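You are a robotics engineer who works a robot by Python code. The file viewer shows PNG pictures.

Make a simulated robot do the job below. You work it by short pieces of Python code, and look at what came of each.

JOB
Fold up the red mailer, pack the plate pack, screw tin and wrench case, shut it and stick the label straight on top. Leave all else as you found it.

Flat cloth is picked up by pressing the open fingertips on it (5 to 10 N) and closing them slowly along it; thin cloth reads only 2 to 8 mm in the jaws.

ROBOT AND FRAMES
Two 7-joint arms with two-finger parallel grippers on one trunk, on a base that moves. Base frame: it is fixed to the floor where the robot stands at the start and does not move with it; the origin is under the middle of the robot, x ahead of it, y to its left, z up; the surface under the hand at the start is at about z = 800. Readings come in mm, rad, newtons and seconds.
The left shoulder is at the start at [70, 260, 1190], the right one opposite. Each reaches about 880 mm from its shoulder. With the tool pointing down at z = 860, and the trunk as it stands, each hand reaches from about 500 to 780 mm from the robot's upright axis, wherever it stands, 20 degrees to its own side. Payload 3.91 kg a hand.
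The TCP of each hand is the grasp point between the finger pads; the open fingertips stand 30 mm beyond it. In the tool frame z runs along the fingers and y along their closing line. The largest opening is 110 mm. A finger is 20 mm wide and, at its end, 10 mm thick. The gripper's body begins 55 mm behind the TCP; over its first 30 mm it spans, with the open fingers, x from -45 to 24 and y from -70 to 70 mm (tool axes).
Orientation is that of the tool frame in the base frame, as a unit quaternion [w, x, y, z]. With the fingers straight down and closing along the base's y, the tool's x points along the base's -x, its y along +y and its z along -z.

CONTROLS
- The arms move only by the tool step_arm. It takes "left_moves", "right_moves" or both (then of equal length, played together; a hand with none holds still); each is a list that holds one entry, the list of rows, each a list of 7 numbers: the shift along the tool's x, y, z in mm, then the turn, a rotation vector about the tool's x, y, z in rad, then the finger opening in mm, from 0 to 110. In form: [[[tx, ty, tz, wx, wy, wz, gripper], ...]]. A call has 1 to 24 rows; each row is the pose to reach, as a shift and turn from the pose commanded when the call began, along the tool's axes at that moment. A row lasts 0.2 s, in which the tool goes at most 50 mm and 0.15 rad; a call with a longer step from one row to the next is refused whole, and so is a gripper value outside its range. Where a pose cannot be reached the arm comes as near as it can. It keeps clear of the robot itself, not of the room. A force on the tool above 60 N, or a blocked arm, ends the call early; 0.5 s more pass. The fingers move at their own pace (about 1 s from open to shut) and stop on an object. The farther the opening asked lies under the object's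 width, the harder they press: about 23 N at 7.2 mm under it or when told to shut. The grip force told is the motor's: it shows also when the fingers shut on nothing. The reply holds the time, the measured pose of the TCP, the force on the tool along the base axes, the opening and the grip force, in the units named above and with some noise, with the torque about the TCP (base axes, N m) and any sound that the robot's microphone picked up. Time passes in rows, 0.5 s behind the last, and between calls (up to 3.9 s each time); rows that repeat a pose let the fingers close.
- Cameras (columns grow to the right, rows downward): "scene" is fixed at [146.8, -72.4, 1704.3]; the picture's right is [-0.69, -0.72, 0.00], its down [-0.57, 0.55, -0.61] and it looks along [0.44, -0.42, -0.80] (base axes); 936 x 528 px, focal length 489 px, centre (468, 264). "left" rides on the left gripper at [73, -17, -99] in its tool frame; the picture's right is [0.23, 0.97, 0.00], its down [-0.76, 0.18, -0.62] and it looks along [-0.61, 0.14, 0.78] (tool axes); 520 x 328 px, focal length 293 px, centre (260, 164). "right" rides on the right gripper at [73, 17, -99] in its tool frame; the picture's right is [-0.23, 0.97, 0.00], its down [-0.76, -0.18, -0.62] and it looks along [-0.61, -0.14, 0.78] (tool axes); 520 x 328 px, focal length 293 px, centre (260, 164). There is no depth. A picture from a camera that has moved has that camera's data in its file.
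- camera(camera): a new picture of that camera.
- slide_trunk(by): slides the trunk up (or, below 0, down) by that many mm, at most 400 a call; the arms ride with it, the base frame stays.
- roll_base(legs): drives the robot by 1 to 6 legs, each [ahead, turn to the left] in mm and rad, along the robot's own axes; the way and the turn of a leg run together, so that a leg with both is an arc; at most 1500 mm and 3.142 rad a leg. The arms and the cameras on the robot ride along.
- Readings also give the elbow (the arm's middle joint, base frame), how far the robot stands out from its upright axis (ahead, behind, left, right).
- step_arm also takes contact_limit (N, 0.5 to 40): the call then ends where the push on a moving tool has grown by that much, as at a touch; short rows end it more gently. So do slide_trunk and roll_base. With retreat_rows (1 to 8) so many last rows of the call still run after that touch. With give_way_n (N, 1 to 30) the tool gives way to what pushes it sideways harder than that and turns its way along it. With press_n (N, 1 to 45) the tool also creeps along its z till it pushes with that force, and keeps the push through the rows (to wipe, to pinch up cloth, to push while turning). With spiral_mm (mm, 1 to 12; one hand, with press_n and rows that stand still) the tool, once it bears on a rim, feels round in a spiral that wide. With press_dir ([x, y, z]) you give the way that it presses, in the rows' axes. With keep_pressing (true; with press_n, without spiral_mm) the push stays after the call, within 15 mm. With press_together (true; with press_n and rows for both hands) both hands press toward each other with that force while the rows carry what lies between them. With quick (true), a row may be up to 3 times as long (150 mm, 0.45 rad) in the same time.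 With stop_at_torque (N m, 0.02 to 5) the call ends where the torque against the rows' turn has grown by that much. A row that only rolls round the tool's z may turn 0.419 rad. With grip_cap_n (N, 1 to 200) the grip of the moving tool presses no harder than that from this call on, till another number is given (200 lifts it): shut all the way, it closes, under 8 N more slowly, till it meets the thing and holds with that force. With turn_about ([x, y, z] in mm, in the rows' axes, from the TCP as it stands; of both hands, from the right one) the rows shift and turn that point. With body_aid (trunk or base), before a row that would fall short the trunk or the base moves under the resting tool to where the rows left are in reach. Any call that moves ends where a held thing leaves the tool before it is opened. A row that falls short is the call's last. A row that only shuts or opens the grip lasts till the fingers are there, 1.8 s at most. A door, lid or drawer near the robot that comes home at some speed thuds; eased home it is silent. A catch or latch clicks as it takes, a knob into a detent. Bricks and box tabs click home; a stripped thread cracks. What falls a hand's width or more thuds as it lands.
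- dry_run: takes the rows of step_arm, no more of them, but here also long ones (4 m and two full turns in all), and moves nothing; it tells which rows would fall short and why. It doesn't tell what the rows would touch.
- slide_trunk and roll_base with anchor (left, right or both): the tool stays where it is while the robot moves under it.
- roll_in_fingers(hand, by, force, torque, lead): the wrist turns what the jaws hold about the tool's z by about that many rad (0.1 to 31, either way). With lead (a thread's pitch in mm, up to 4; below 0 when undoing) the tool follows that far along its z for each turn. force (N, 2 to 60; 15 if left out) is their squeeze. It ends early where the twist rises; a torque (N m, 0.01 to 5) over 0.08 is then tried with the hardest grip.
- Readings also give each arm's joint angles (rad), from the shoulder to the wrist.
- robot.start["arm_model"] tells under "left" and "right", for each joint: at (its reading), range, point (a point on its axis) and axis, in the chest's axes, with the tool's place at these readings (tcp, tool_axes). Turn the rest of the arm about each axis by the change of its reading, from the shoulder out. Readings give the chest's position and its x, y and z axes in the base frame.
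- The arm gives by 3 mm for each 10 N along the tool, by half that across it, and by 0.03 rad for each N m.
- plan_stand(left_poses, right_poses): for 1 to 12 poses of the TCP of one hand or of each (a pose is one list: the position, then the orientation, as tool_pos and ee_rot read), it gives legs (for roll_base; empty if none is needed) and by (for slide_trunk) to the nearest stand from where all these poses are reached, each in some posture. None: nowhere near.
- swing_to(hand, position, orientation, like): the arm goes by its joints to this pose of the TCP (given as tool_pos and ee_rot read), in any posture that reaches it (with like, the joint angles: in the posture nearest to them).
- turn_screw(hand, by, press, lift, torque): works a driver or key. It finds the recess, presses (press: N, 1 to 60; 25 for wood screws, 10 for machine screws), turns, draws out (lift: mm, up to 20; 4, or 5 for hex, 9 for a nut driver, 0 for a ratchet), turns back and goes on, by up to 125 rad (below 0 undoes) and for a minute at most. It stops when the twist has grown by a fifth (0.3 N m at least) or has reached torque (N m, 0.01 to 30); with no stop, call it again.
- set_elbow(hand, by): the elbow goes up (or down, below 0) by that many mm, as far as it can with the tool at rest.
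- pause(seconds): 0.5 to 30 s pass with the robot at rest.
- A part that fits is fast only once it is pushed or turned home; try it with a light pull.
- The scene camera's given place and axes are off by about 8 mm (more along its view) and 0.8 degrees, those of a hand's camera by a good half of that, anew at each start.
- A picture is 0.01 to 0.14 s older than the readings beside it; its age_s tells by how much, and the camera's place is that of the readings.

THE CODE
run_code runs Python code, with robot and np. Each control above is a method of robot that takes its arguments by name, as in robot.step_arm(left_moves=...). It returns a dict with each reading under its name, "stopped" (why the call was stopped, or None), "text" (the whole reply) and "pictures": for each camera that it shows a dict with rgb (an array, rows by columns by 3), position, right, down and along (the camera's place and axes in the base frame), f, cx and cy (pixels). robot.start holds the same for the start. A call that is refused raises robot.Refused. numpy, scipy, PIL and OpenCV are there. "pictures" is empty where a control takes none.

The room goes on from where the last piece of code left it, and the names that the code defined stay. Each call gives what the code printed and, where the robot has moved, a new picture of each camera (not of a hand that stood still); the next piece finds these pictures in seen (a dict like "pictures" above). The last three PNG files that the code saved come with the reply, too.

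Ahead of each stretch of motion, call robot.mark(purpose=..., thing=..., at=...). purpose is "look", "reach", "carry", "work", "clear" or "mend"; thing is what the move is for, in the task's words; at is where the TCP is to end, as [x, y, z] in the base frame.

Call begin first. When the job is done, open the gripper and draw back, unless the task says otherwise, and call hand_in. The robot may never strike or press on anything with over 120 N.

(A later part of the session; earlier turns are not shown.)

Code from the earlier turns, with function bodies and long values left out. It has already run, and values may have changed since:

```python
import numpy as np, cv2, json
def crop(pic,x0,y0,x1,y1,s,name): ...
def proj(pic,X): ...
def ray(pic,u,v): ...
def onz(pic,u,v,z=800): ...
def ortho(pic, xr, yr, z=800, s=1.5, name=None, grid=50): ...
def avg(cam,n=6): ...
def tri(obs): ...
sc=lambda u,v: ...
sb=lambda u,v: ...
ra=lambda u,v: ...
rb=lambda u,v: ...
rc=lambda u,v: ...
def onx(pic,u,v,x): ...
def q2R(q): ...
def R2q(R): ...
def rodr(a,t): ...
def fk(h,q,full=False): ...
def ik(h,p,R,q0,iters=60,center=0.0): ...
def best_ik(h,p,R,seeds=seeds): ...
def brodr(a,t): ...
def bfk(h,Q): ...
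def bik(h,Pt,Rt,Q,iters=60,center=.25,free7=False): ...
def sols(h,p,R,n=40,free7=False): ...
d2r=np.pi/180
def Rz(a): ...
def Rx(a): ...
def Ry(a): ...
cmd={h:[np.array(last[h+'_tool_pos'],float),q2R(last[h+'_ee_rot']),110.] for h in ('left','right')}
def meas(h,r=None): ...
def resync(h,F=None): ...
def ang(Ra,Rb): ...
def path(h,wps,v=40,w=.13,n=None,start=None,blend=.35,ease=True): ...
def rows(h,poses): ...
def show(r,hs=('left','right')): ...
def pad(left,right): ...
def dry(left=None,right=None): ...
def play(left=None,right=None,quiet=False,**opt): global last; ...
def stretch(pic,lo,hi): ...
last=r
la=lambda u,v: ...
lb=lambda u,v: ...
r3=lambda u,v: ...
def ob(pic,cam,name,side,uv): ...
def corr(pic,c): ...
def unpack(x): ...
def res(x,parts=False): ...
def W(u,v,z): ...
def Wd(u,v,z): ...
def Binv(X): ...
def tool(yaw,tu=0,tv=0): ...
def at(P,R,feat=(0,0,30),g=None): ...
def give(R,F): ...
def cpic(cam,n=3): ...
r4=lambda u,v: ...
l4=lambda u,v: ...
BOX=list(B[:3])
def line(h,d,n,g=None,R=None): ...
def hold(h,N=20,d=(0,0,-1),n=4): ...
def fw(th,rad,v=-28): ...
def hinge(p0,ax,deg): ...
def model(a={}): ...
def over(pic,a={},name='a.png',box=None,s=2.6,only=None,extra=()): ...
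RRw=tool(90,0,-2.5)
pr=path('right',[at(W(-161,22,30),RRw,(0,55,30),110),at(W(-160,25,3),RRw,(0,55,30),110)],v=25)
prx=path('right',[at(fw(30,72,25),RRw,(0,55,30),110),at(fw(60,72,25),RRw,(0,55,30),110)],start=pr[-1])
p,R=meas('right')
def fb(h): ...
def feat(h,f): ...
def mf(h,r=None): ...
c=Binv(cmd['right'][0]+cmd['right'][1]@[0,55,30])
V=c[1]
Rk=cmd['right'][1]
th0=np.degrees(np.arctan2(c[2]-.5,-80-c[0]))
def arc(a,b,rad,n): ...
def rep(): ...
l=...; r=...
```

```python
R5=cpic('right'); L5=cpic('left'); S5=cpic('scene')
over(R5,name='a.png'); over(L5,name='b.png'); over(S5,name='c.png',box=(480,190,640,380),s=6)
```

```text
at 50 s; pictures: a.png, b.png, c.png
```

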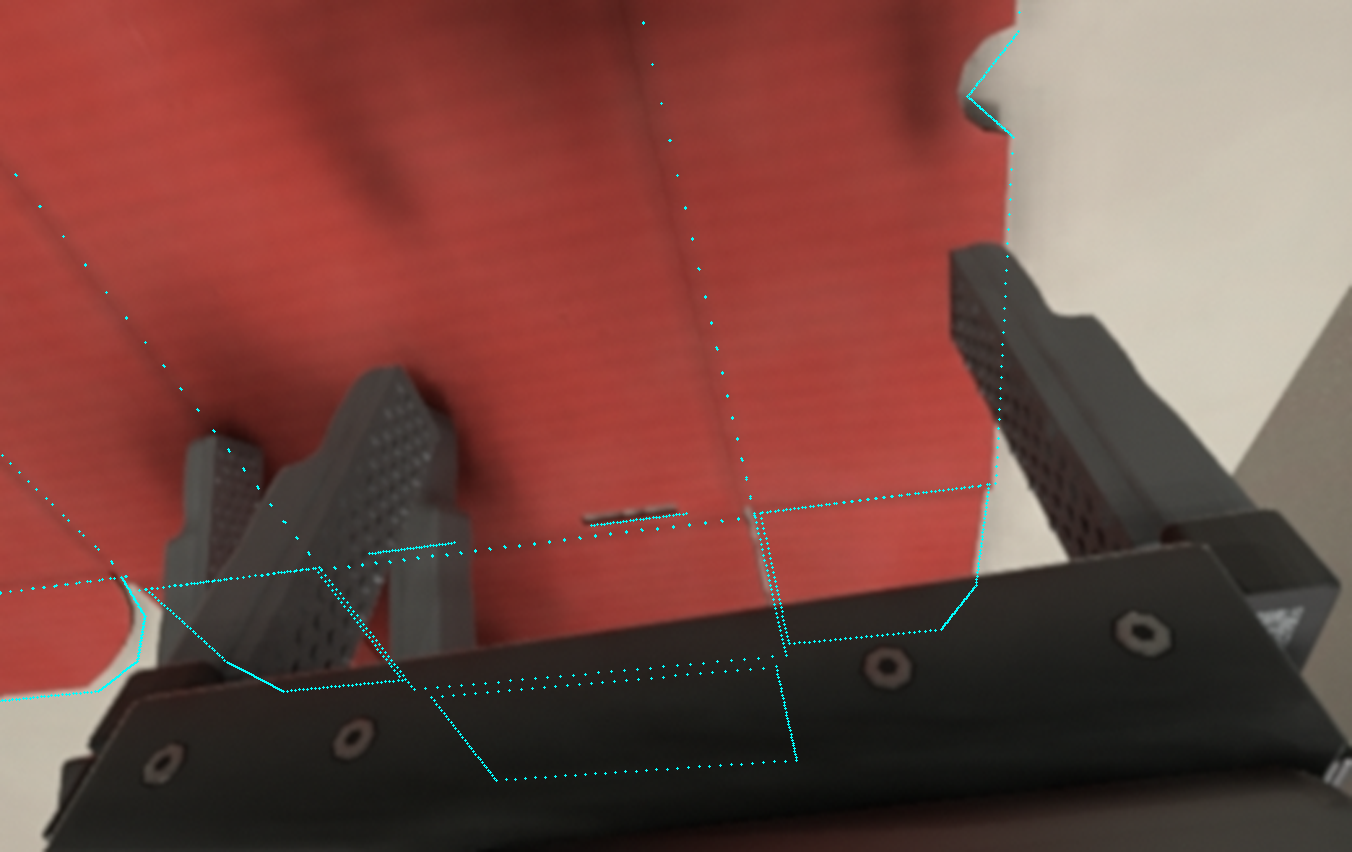

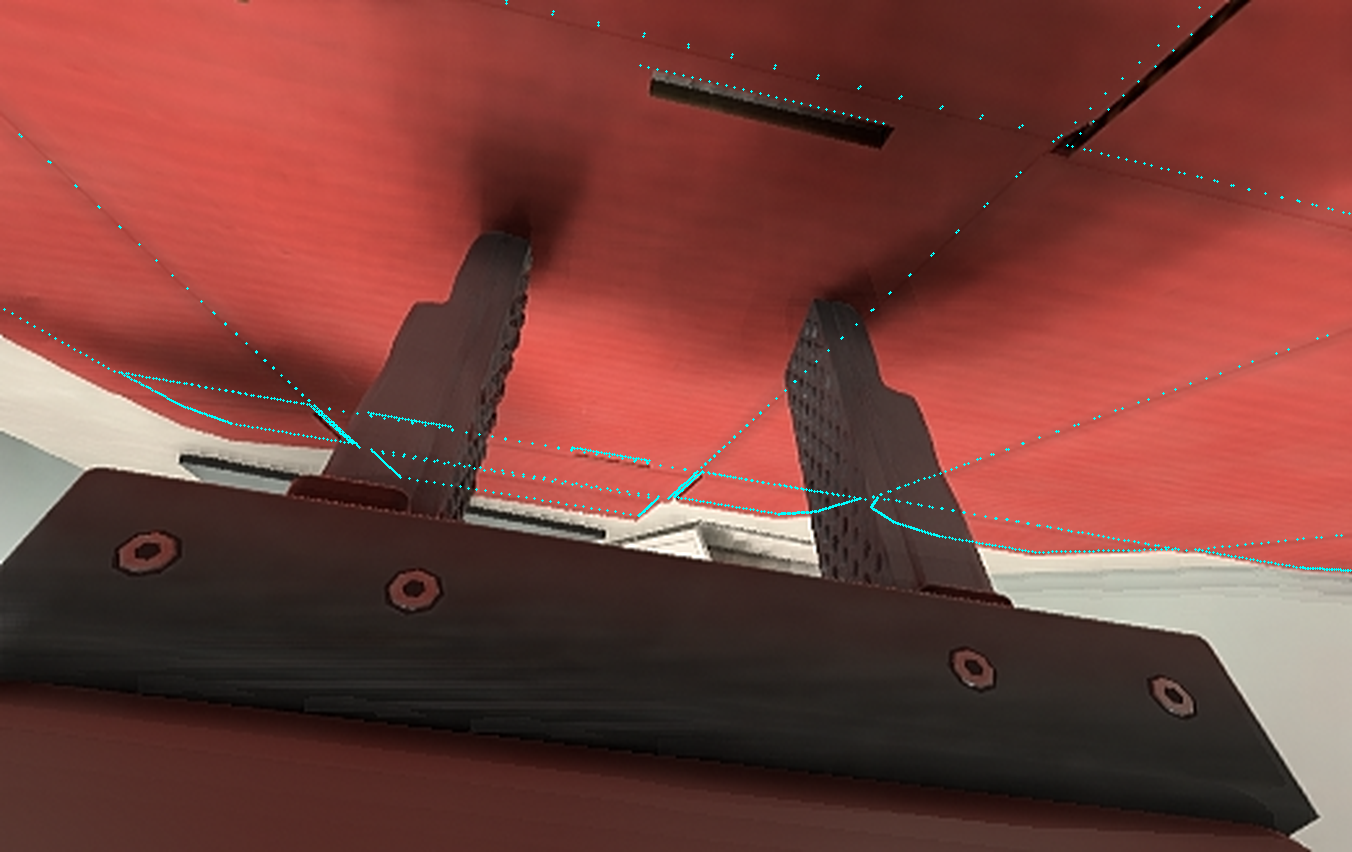

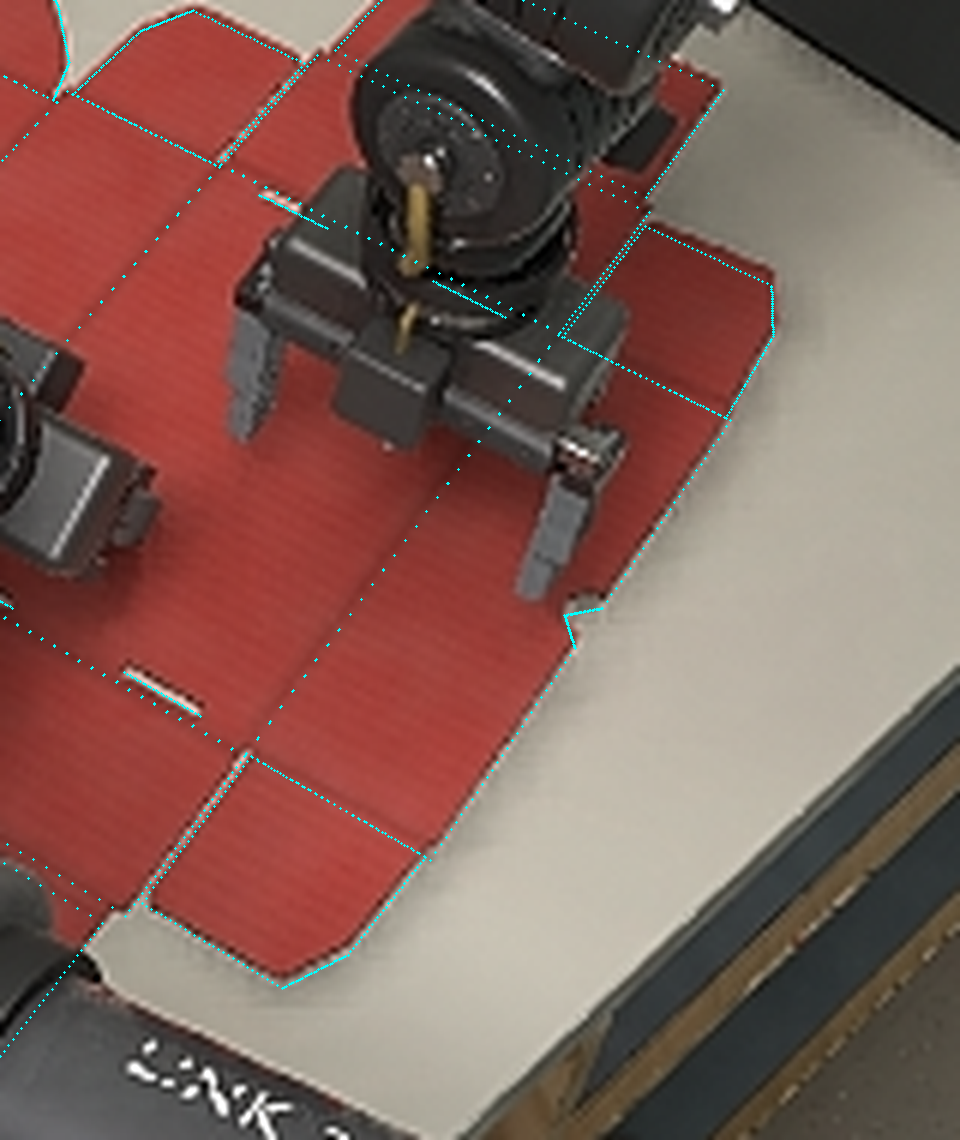

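```python
Rk=tool(90,0,-5); V=22
P_=lambda u,z:list(at(W(u,V,z),Rk,(0,55,30),110))
pr=path('right',[P_(-160,28),P_(-160,0.6)],v=20)
st=[P_(-156,.6),P_(-152,.6),P_(-149.5,.8)]
for t in (5,8,12,17,22,28,34,40,46,52):
    st.append(P_(-80-76*np.cos(t*d2r)+6.5,76*np.sin(t*d2r)-3.5))
st2=[P_(u,z) for u,z in ((-114,58),(-107,58),(-99,58),(-91,58),(-83,58),(-75,57),(-68,56),(-62,55),(-57,54),(-54,53))]
dry(None,pr+st+st2)
robot.mark(purpose='mend',thing='red mailer, front wall',at=list(map(float,pr[-1][0])))
r=play(right=pr,quiet=True); print(feat('right',(0,55,30)),fb('right'))
robot.mark(purpose='work',thing='red mailer, fold up the front wall',at=list(map(float,st2[-1][0])))
l=st+st2[:3]; r=play(right=l+l[-1:]*2,quiet=True); rep()
```

```text
DRY every row is in reach
[-162.2   24.1    1.5] [-1.7 -1.2  2.6]
[-102.7   21.7   60.3] th 69.2 rad 64.0 N 3.4 T -3.0 [-4.  -0.4  2.1] None
at 56 s; pictures: scene, right
```

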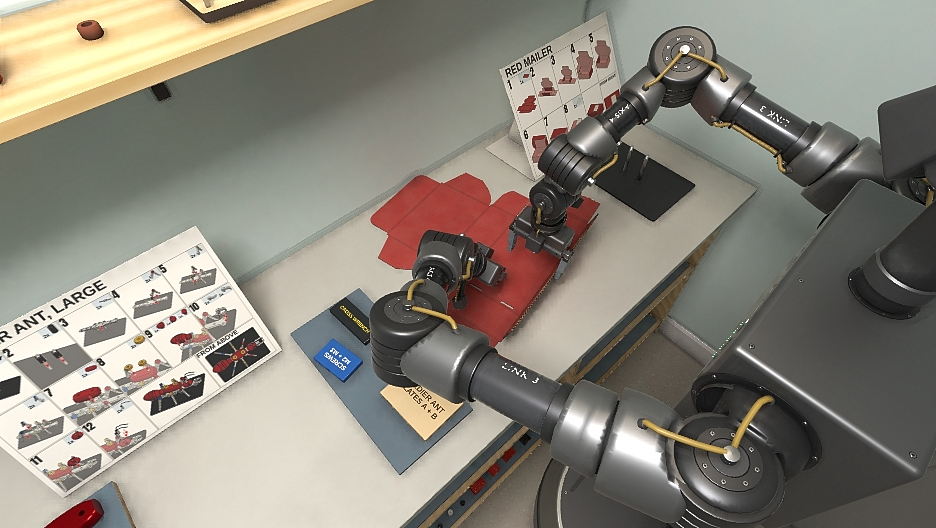

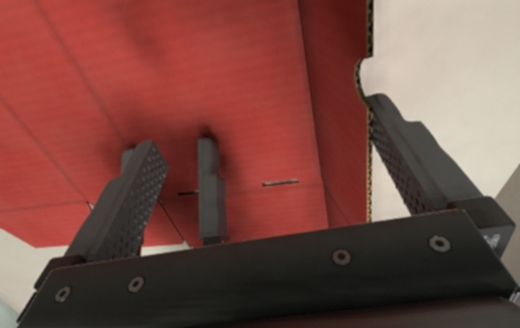

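```python
l=st2[3:]; r=play(right=l+l[-1:]*2,quiet=True); rep()
Rf=cpic('right',1); Lf=cpic('left',1)
l=path('right',[P_(-100,56)],v=12); r=play(right=l+l[-1:]*2,quiet=True); rep()
R5=cpic('right'); L5=cpic('left'); S5=cpic('scene')
over(Rf,dict(front=113),name='a.png'); over(R5,dict(front=90),name='b.png'); over(L5,dict(front=90),name='c.png')
```

```text
[-57.   21.2  54. ] th 113.3 rad 58.2 N 0.6 T -4.1 [-3.5 -1.6  2.2] None
[-101.8   22.9   55.7] th 68.4 rad 59.3 N 0.4 T -0.5 [-0.6 -0.3  0.2] None
at 59 s; pictures: scene, a.png, b.png, c.png
```

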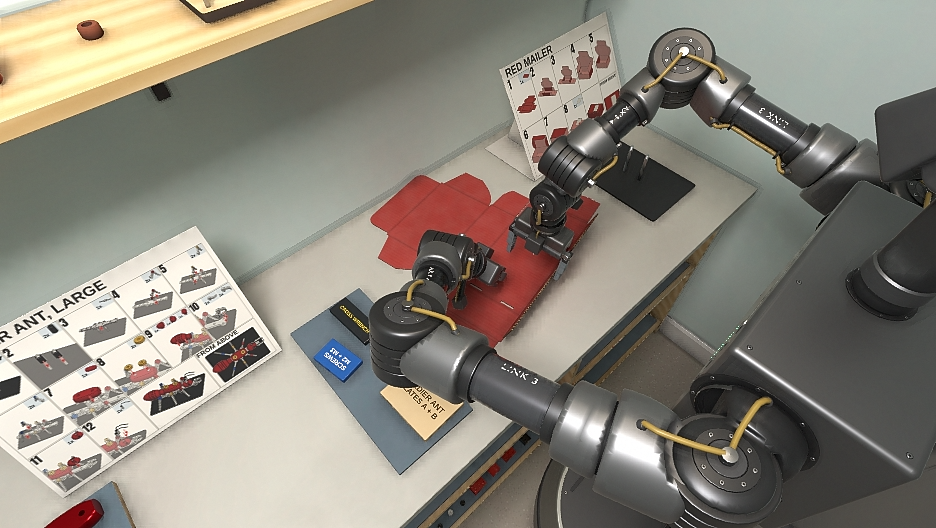

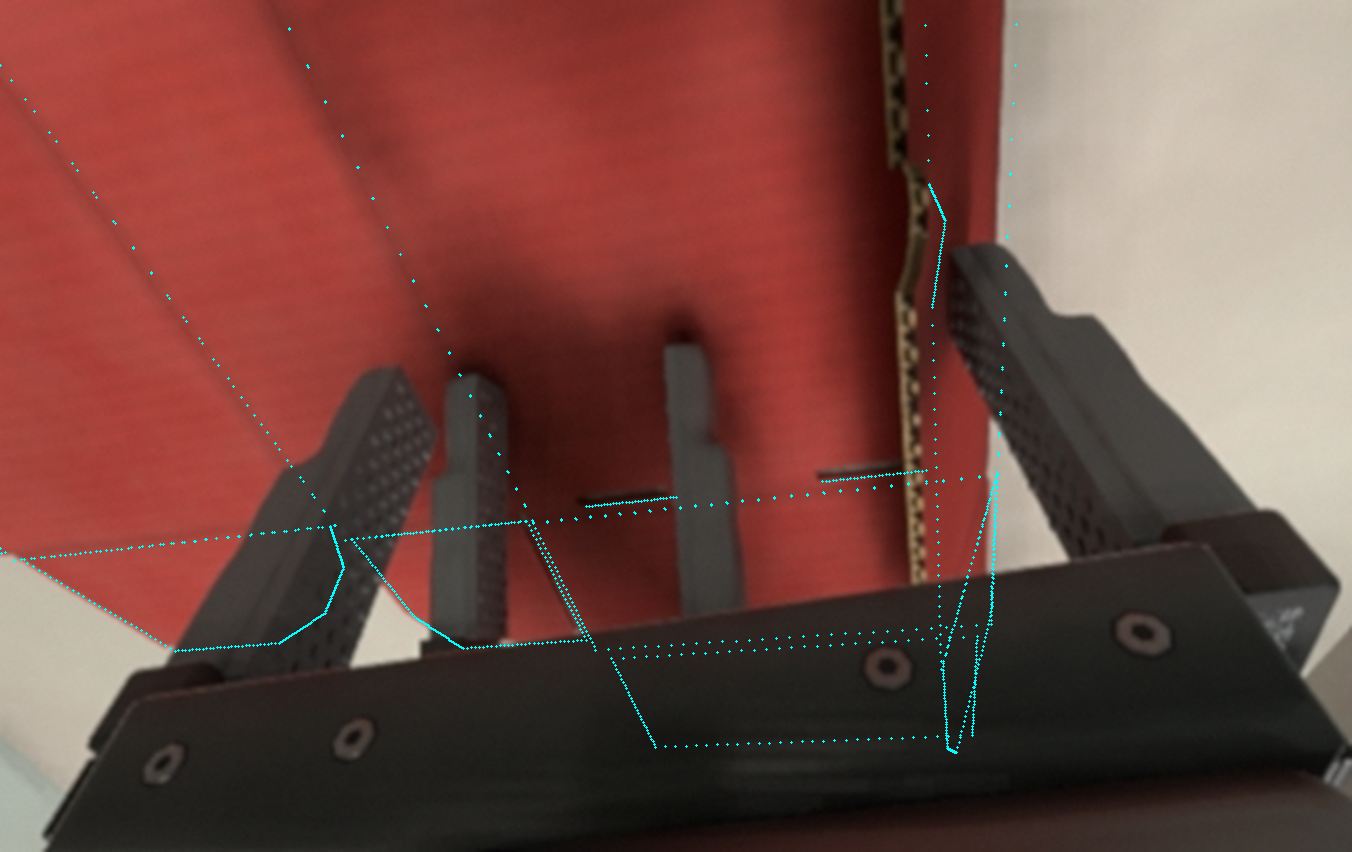

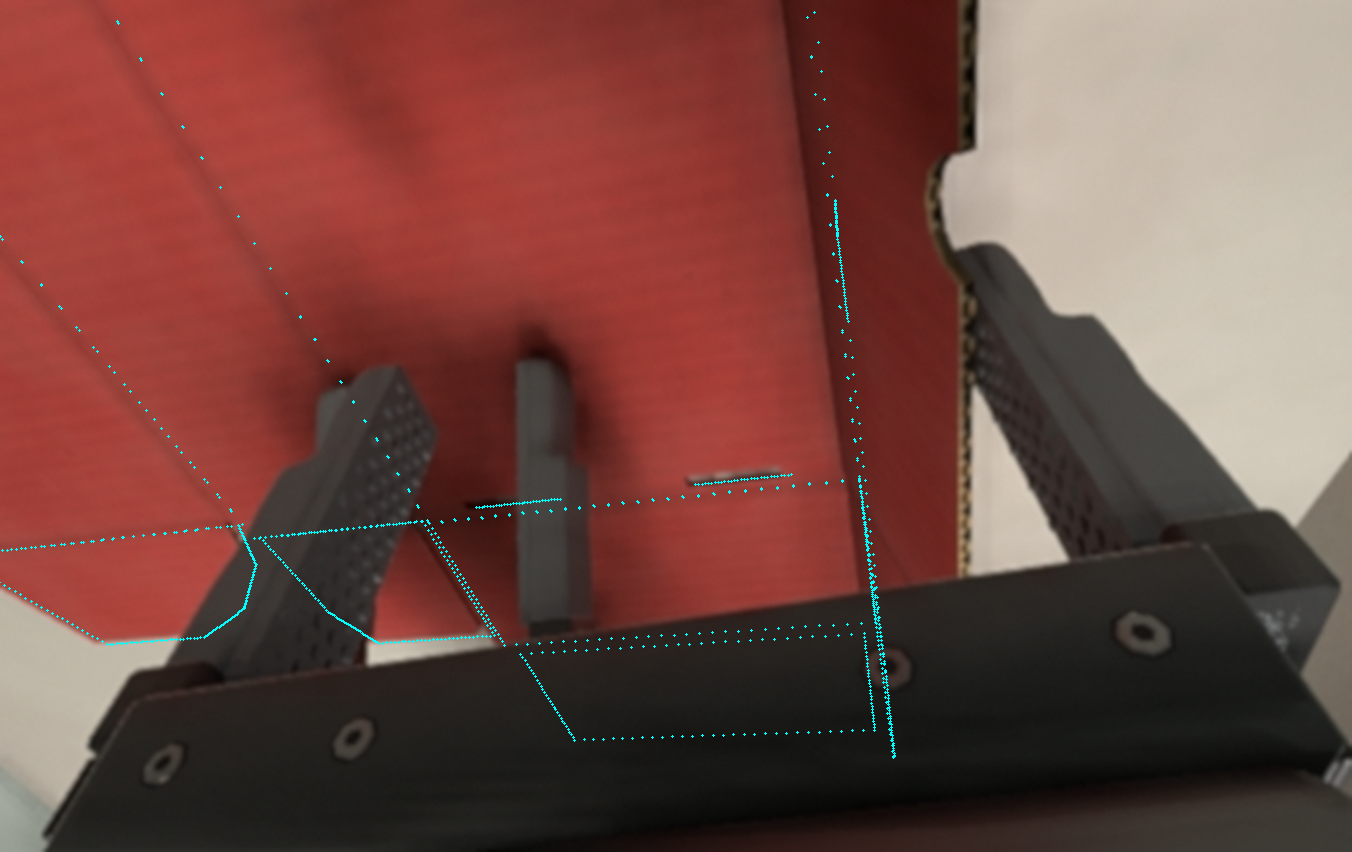

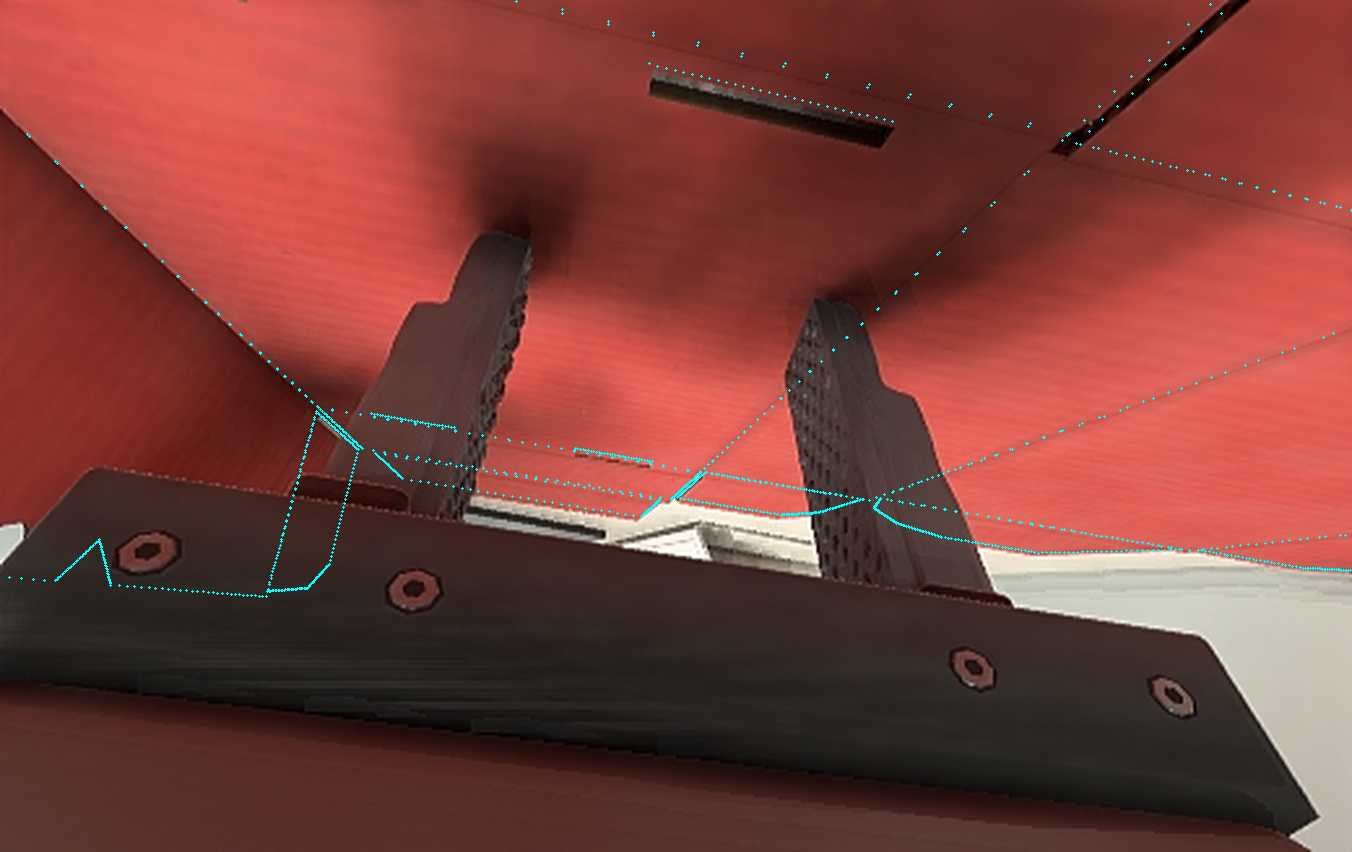

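```python
V=-12
def fp(t,rad=56): return P_(-78.5-rad*np.cos(t*d2r)-2.5*np.sin(t*d2r),2+rad*np.sin(t*d2r)-2.5*np.cos(t*d2r))
l=path('right',[P_(-98,56)]+[fp(t) for t in (90,105,120,135,149)],v=11)
dry(None,l)
robot.mark(purpose='work',thing='red mailer, fold up the front wall',at=list(map(float,l[-1][0])))
r=play(right=l+l[-1:]*2,quiet=True,contact_limit=12); rep(); print(fb('left'))
Rf=cpic('right',1); over(Rf,dict(front=145),name='a.png')
```

```text
DRY every row is in reach
[-38.1 -12.1  39.5] th 137.1 rad 57.2 N -0.7 T -10.8 [-7.9  1.5  7.4] stopped in row 14 (right hand): the force on the tool changed by as much as was asked; the commanded pose now lies on the row's line, as far along as the tool got
[ 2.1  2.3 33.9]
at 64 s; pictures: scene, right, a.png
```

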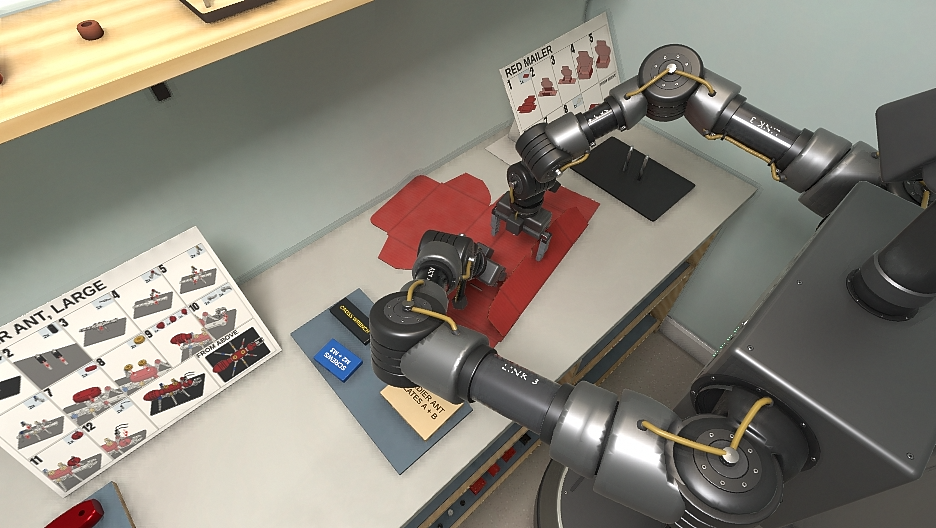

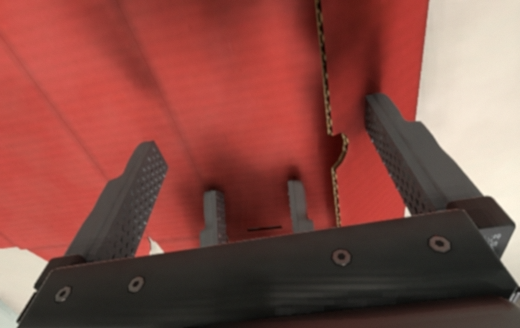

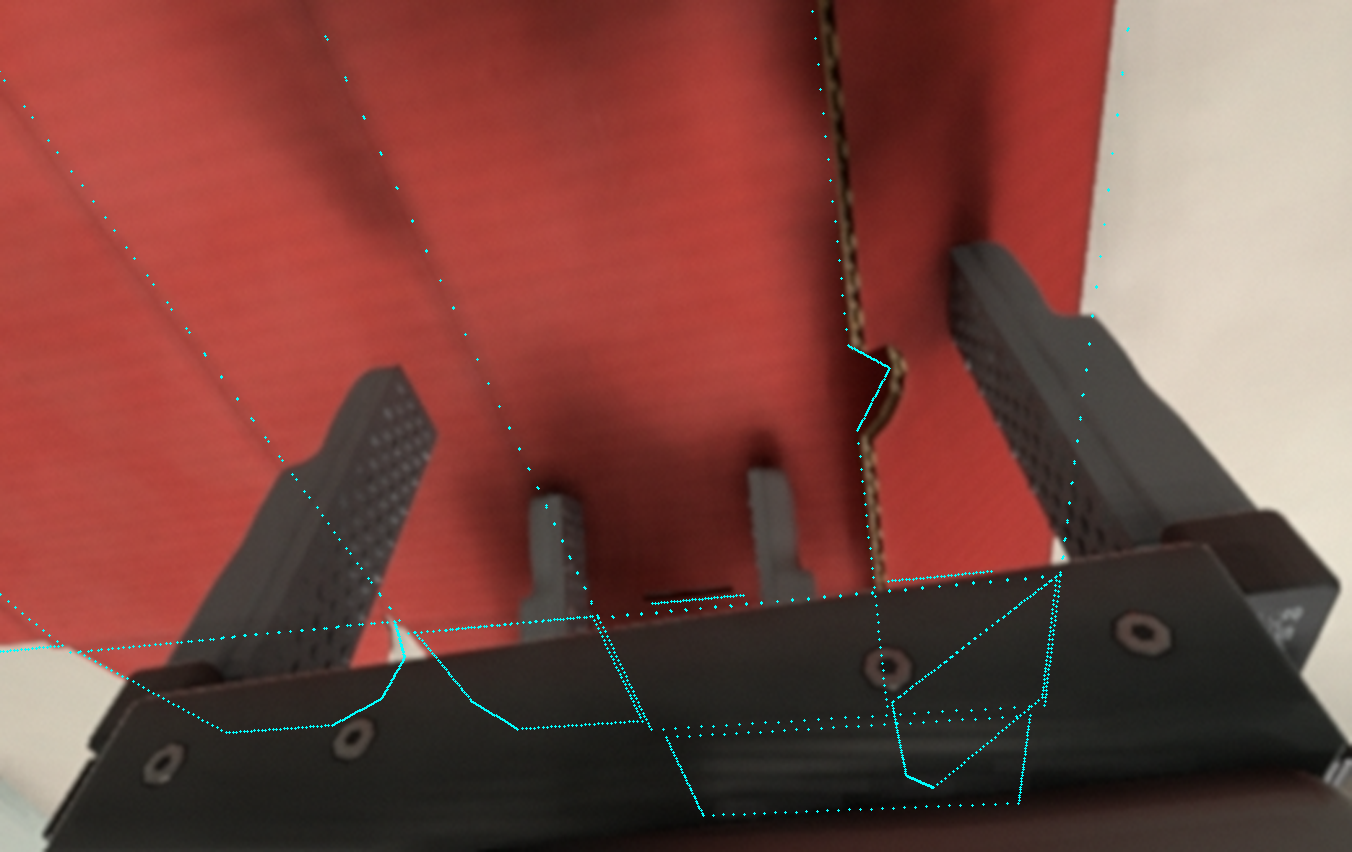

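```python
l=path('right',[fp(120),fp(100,60),P_(-104,64)],v=16)
robot.mark(purpose='clear',thing='red mailer, front wall',at=list(map(float,l[-1][0])))
r=play(right=l+l[-1:]*2,quiet=True); rep()
R5=cpic('right'); L5=cpic('left'); S5=cpic('scene')
over(R5,dict(front=90),name='a.png'); over(L5,dict(front=90),name='b.png'); over(S5,dict(front=90),name='c.png',box=(440,170,640,380),s=6)
```

```text
[-101.6  -11.1   63.4] th 71.0 rad 66.5 N -0.2 T -0.8 [-0.7  0.1 -0.4] None
at 66 s; pictures: scene, right, a.png, b.png, c.png
```

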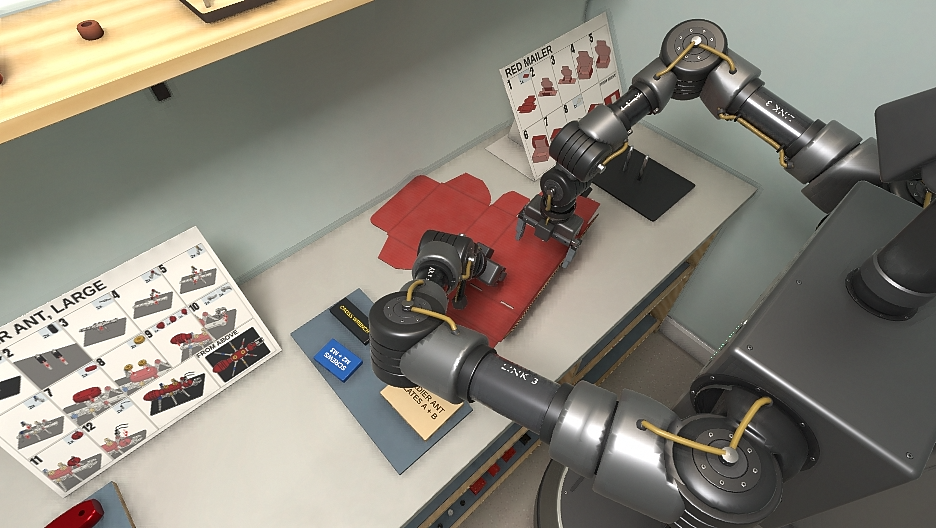

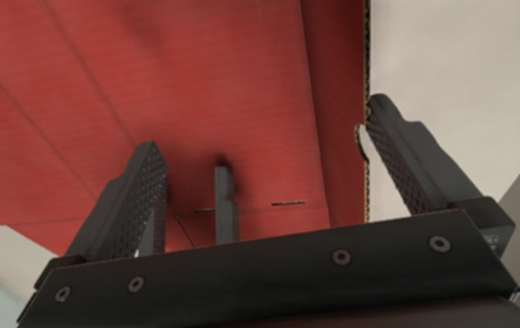

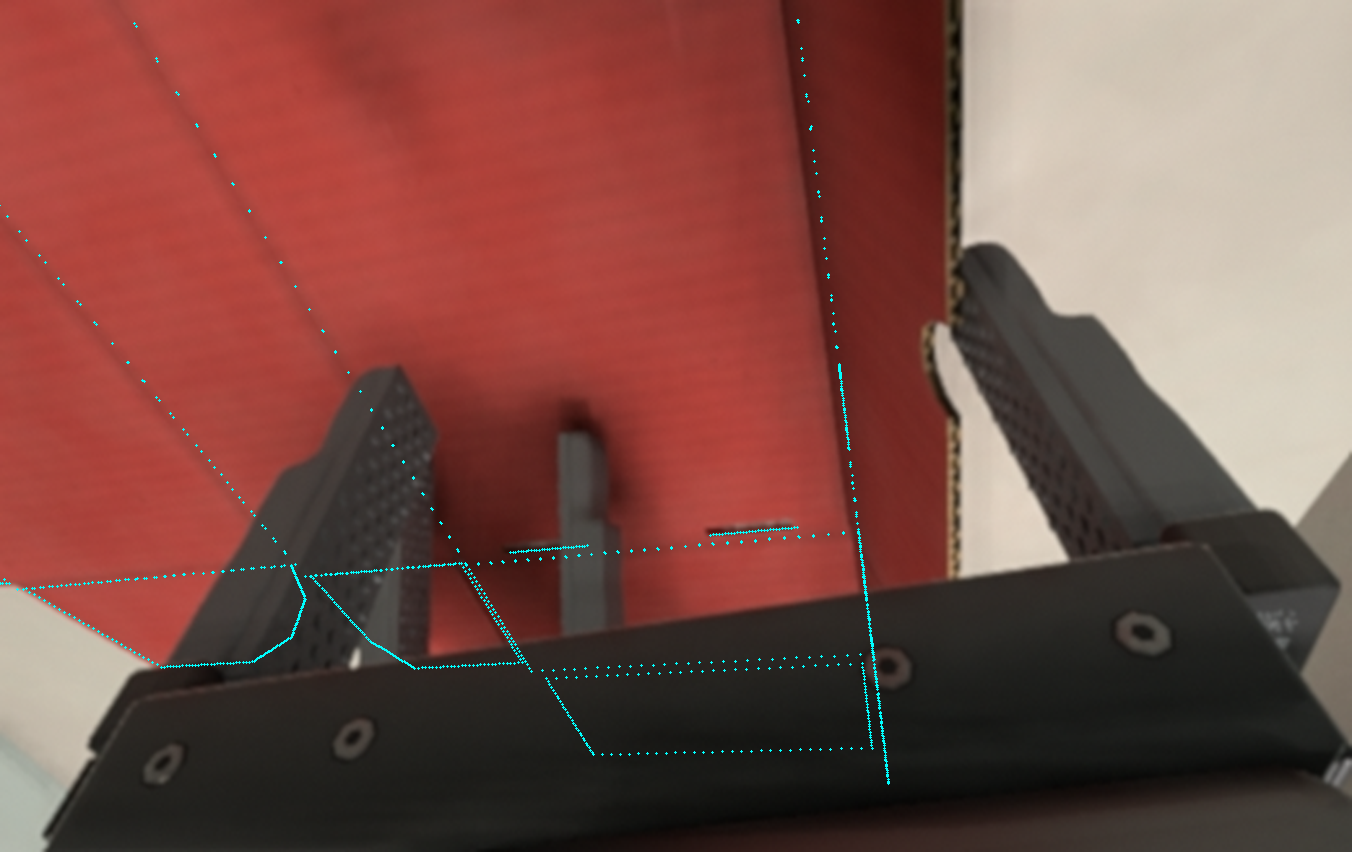

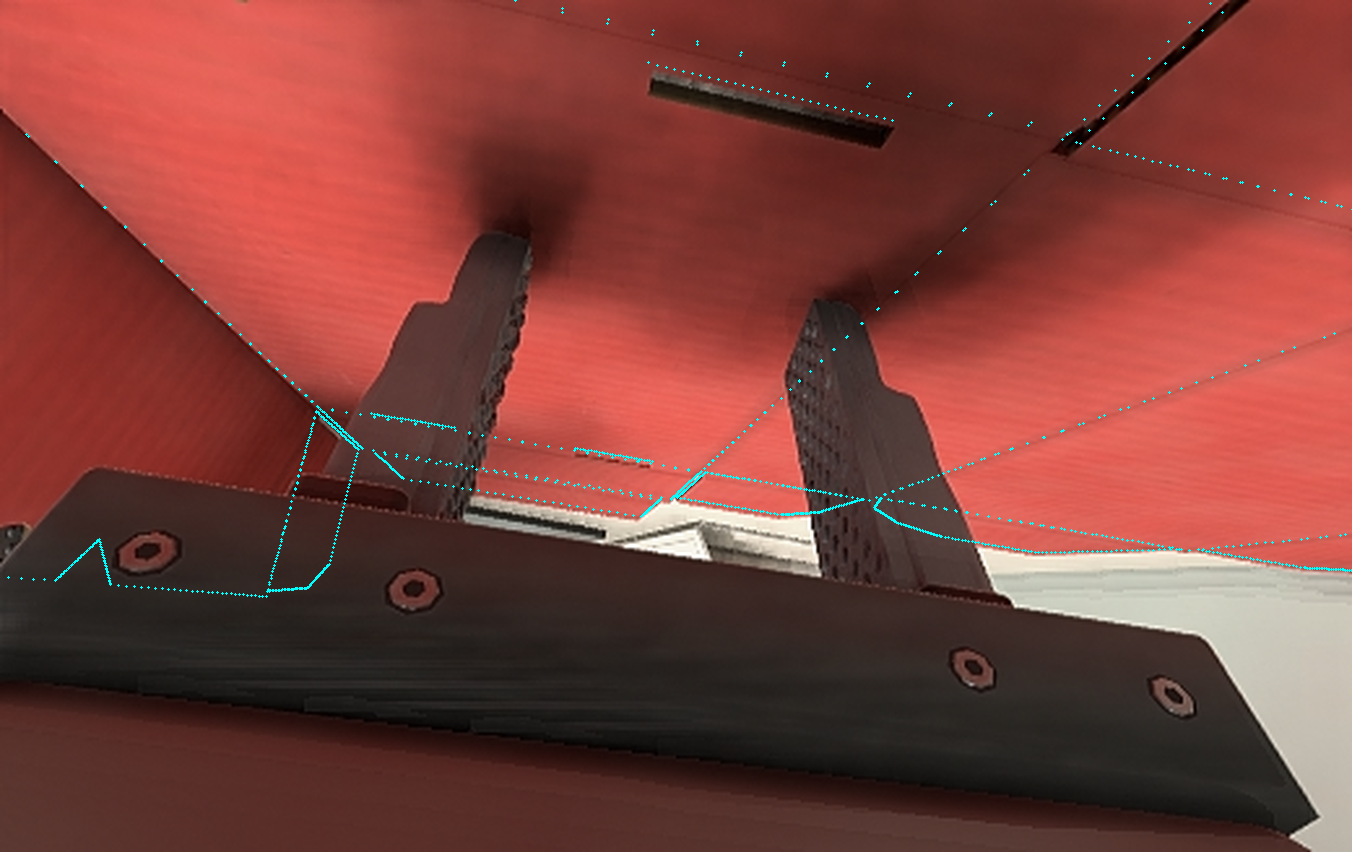

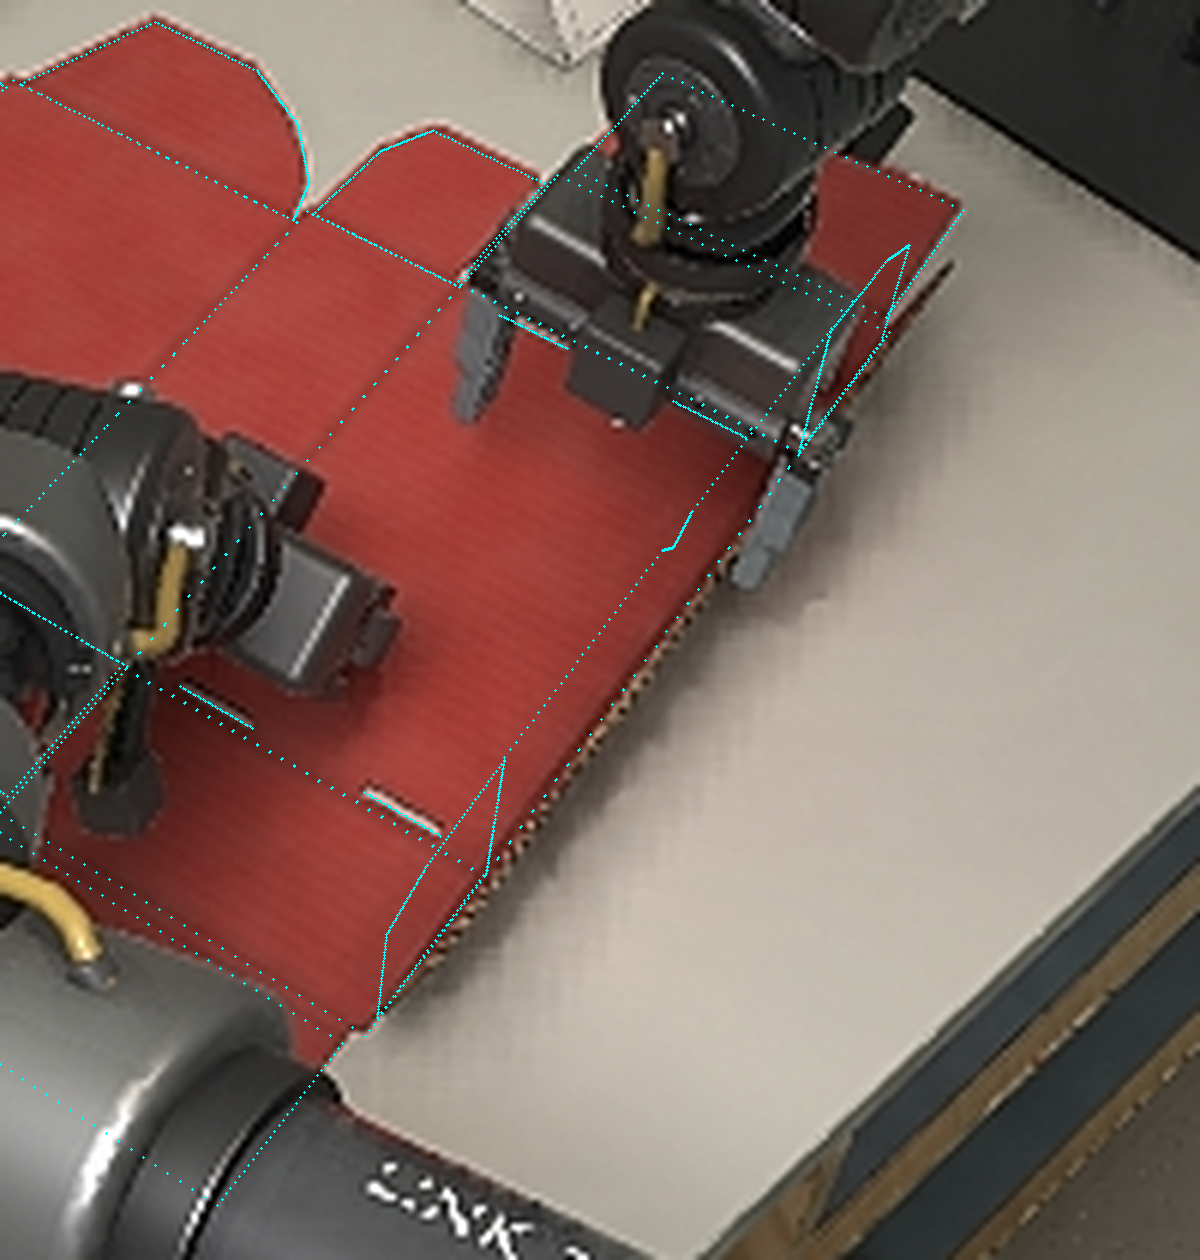

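```python
l=path('right',[P_(-112,80),P_(-112,98)],v=16)
robot.mark(purpose='clear',thing='red mailer, front wall',at=list(map(float,l[-1][0])))
r=play(right=l,quiet=True); rep()
R5=cpic('right'); L5=cpic('left'); S5=cpic('scene')
over(R5,dict(front=70),name='a.png'); over(S5,dict(front=70),name='c.png',box=(440,170,640,380),s=6)
```

```text
[-110.8  -12.1   96.6] th 72.2 rad 100.9 N -0.2 T 0.3 [ 0.3  0.3 -0.1] None
at 68 s; pictures: scene, right, a.png, c.png
```

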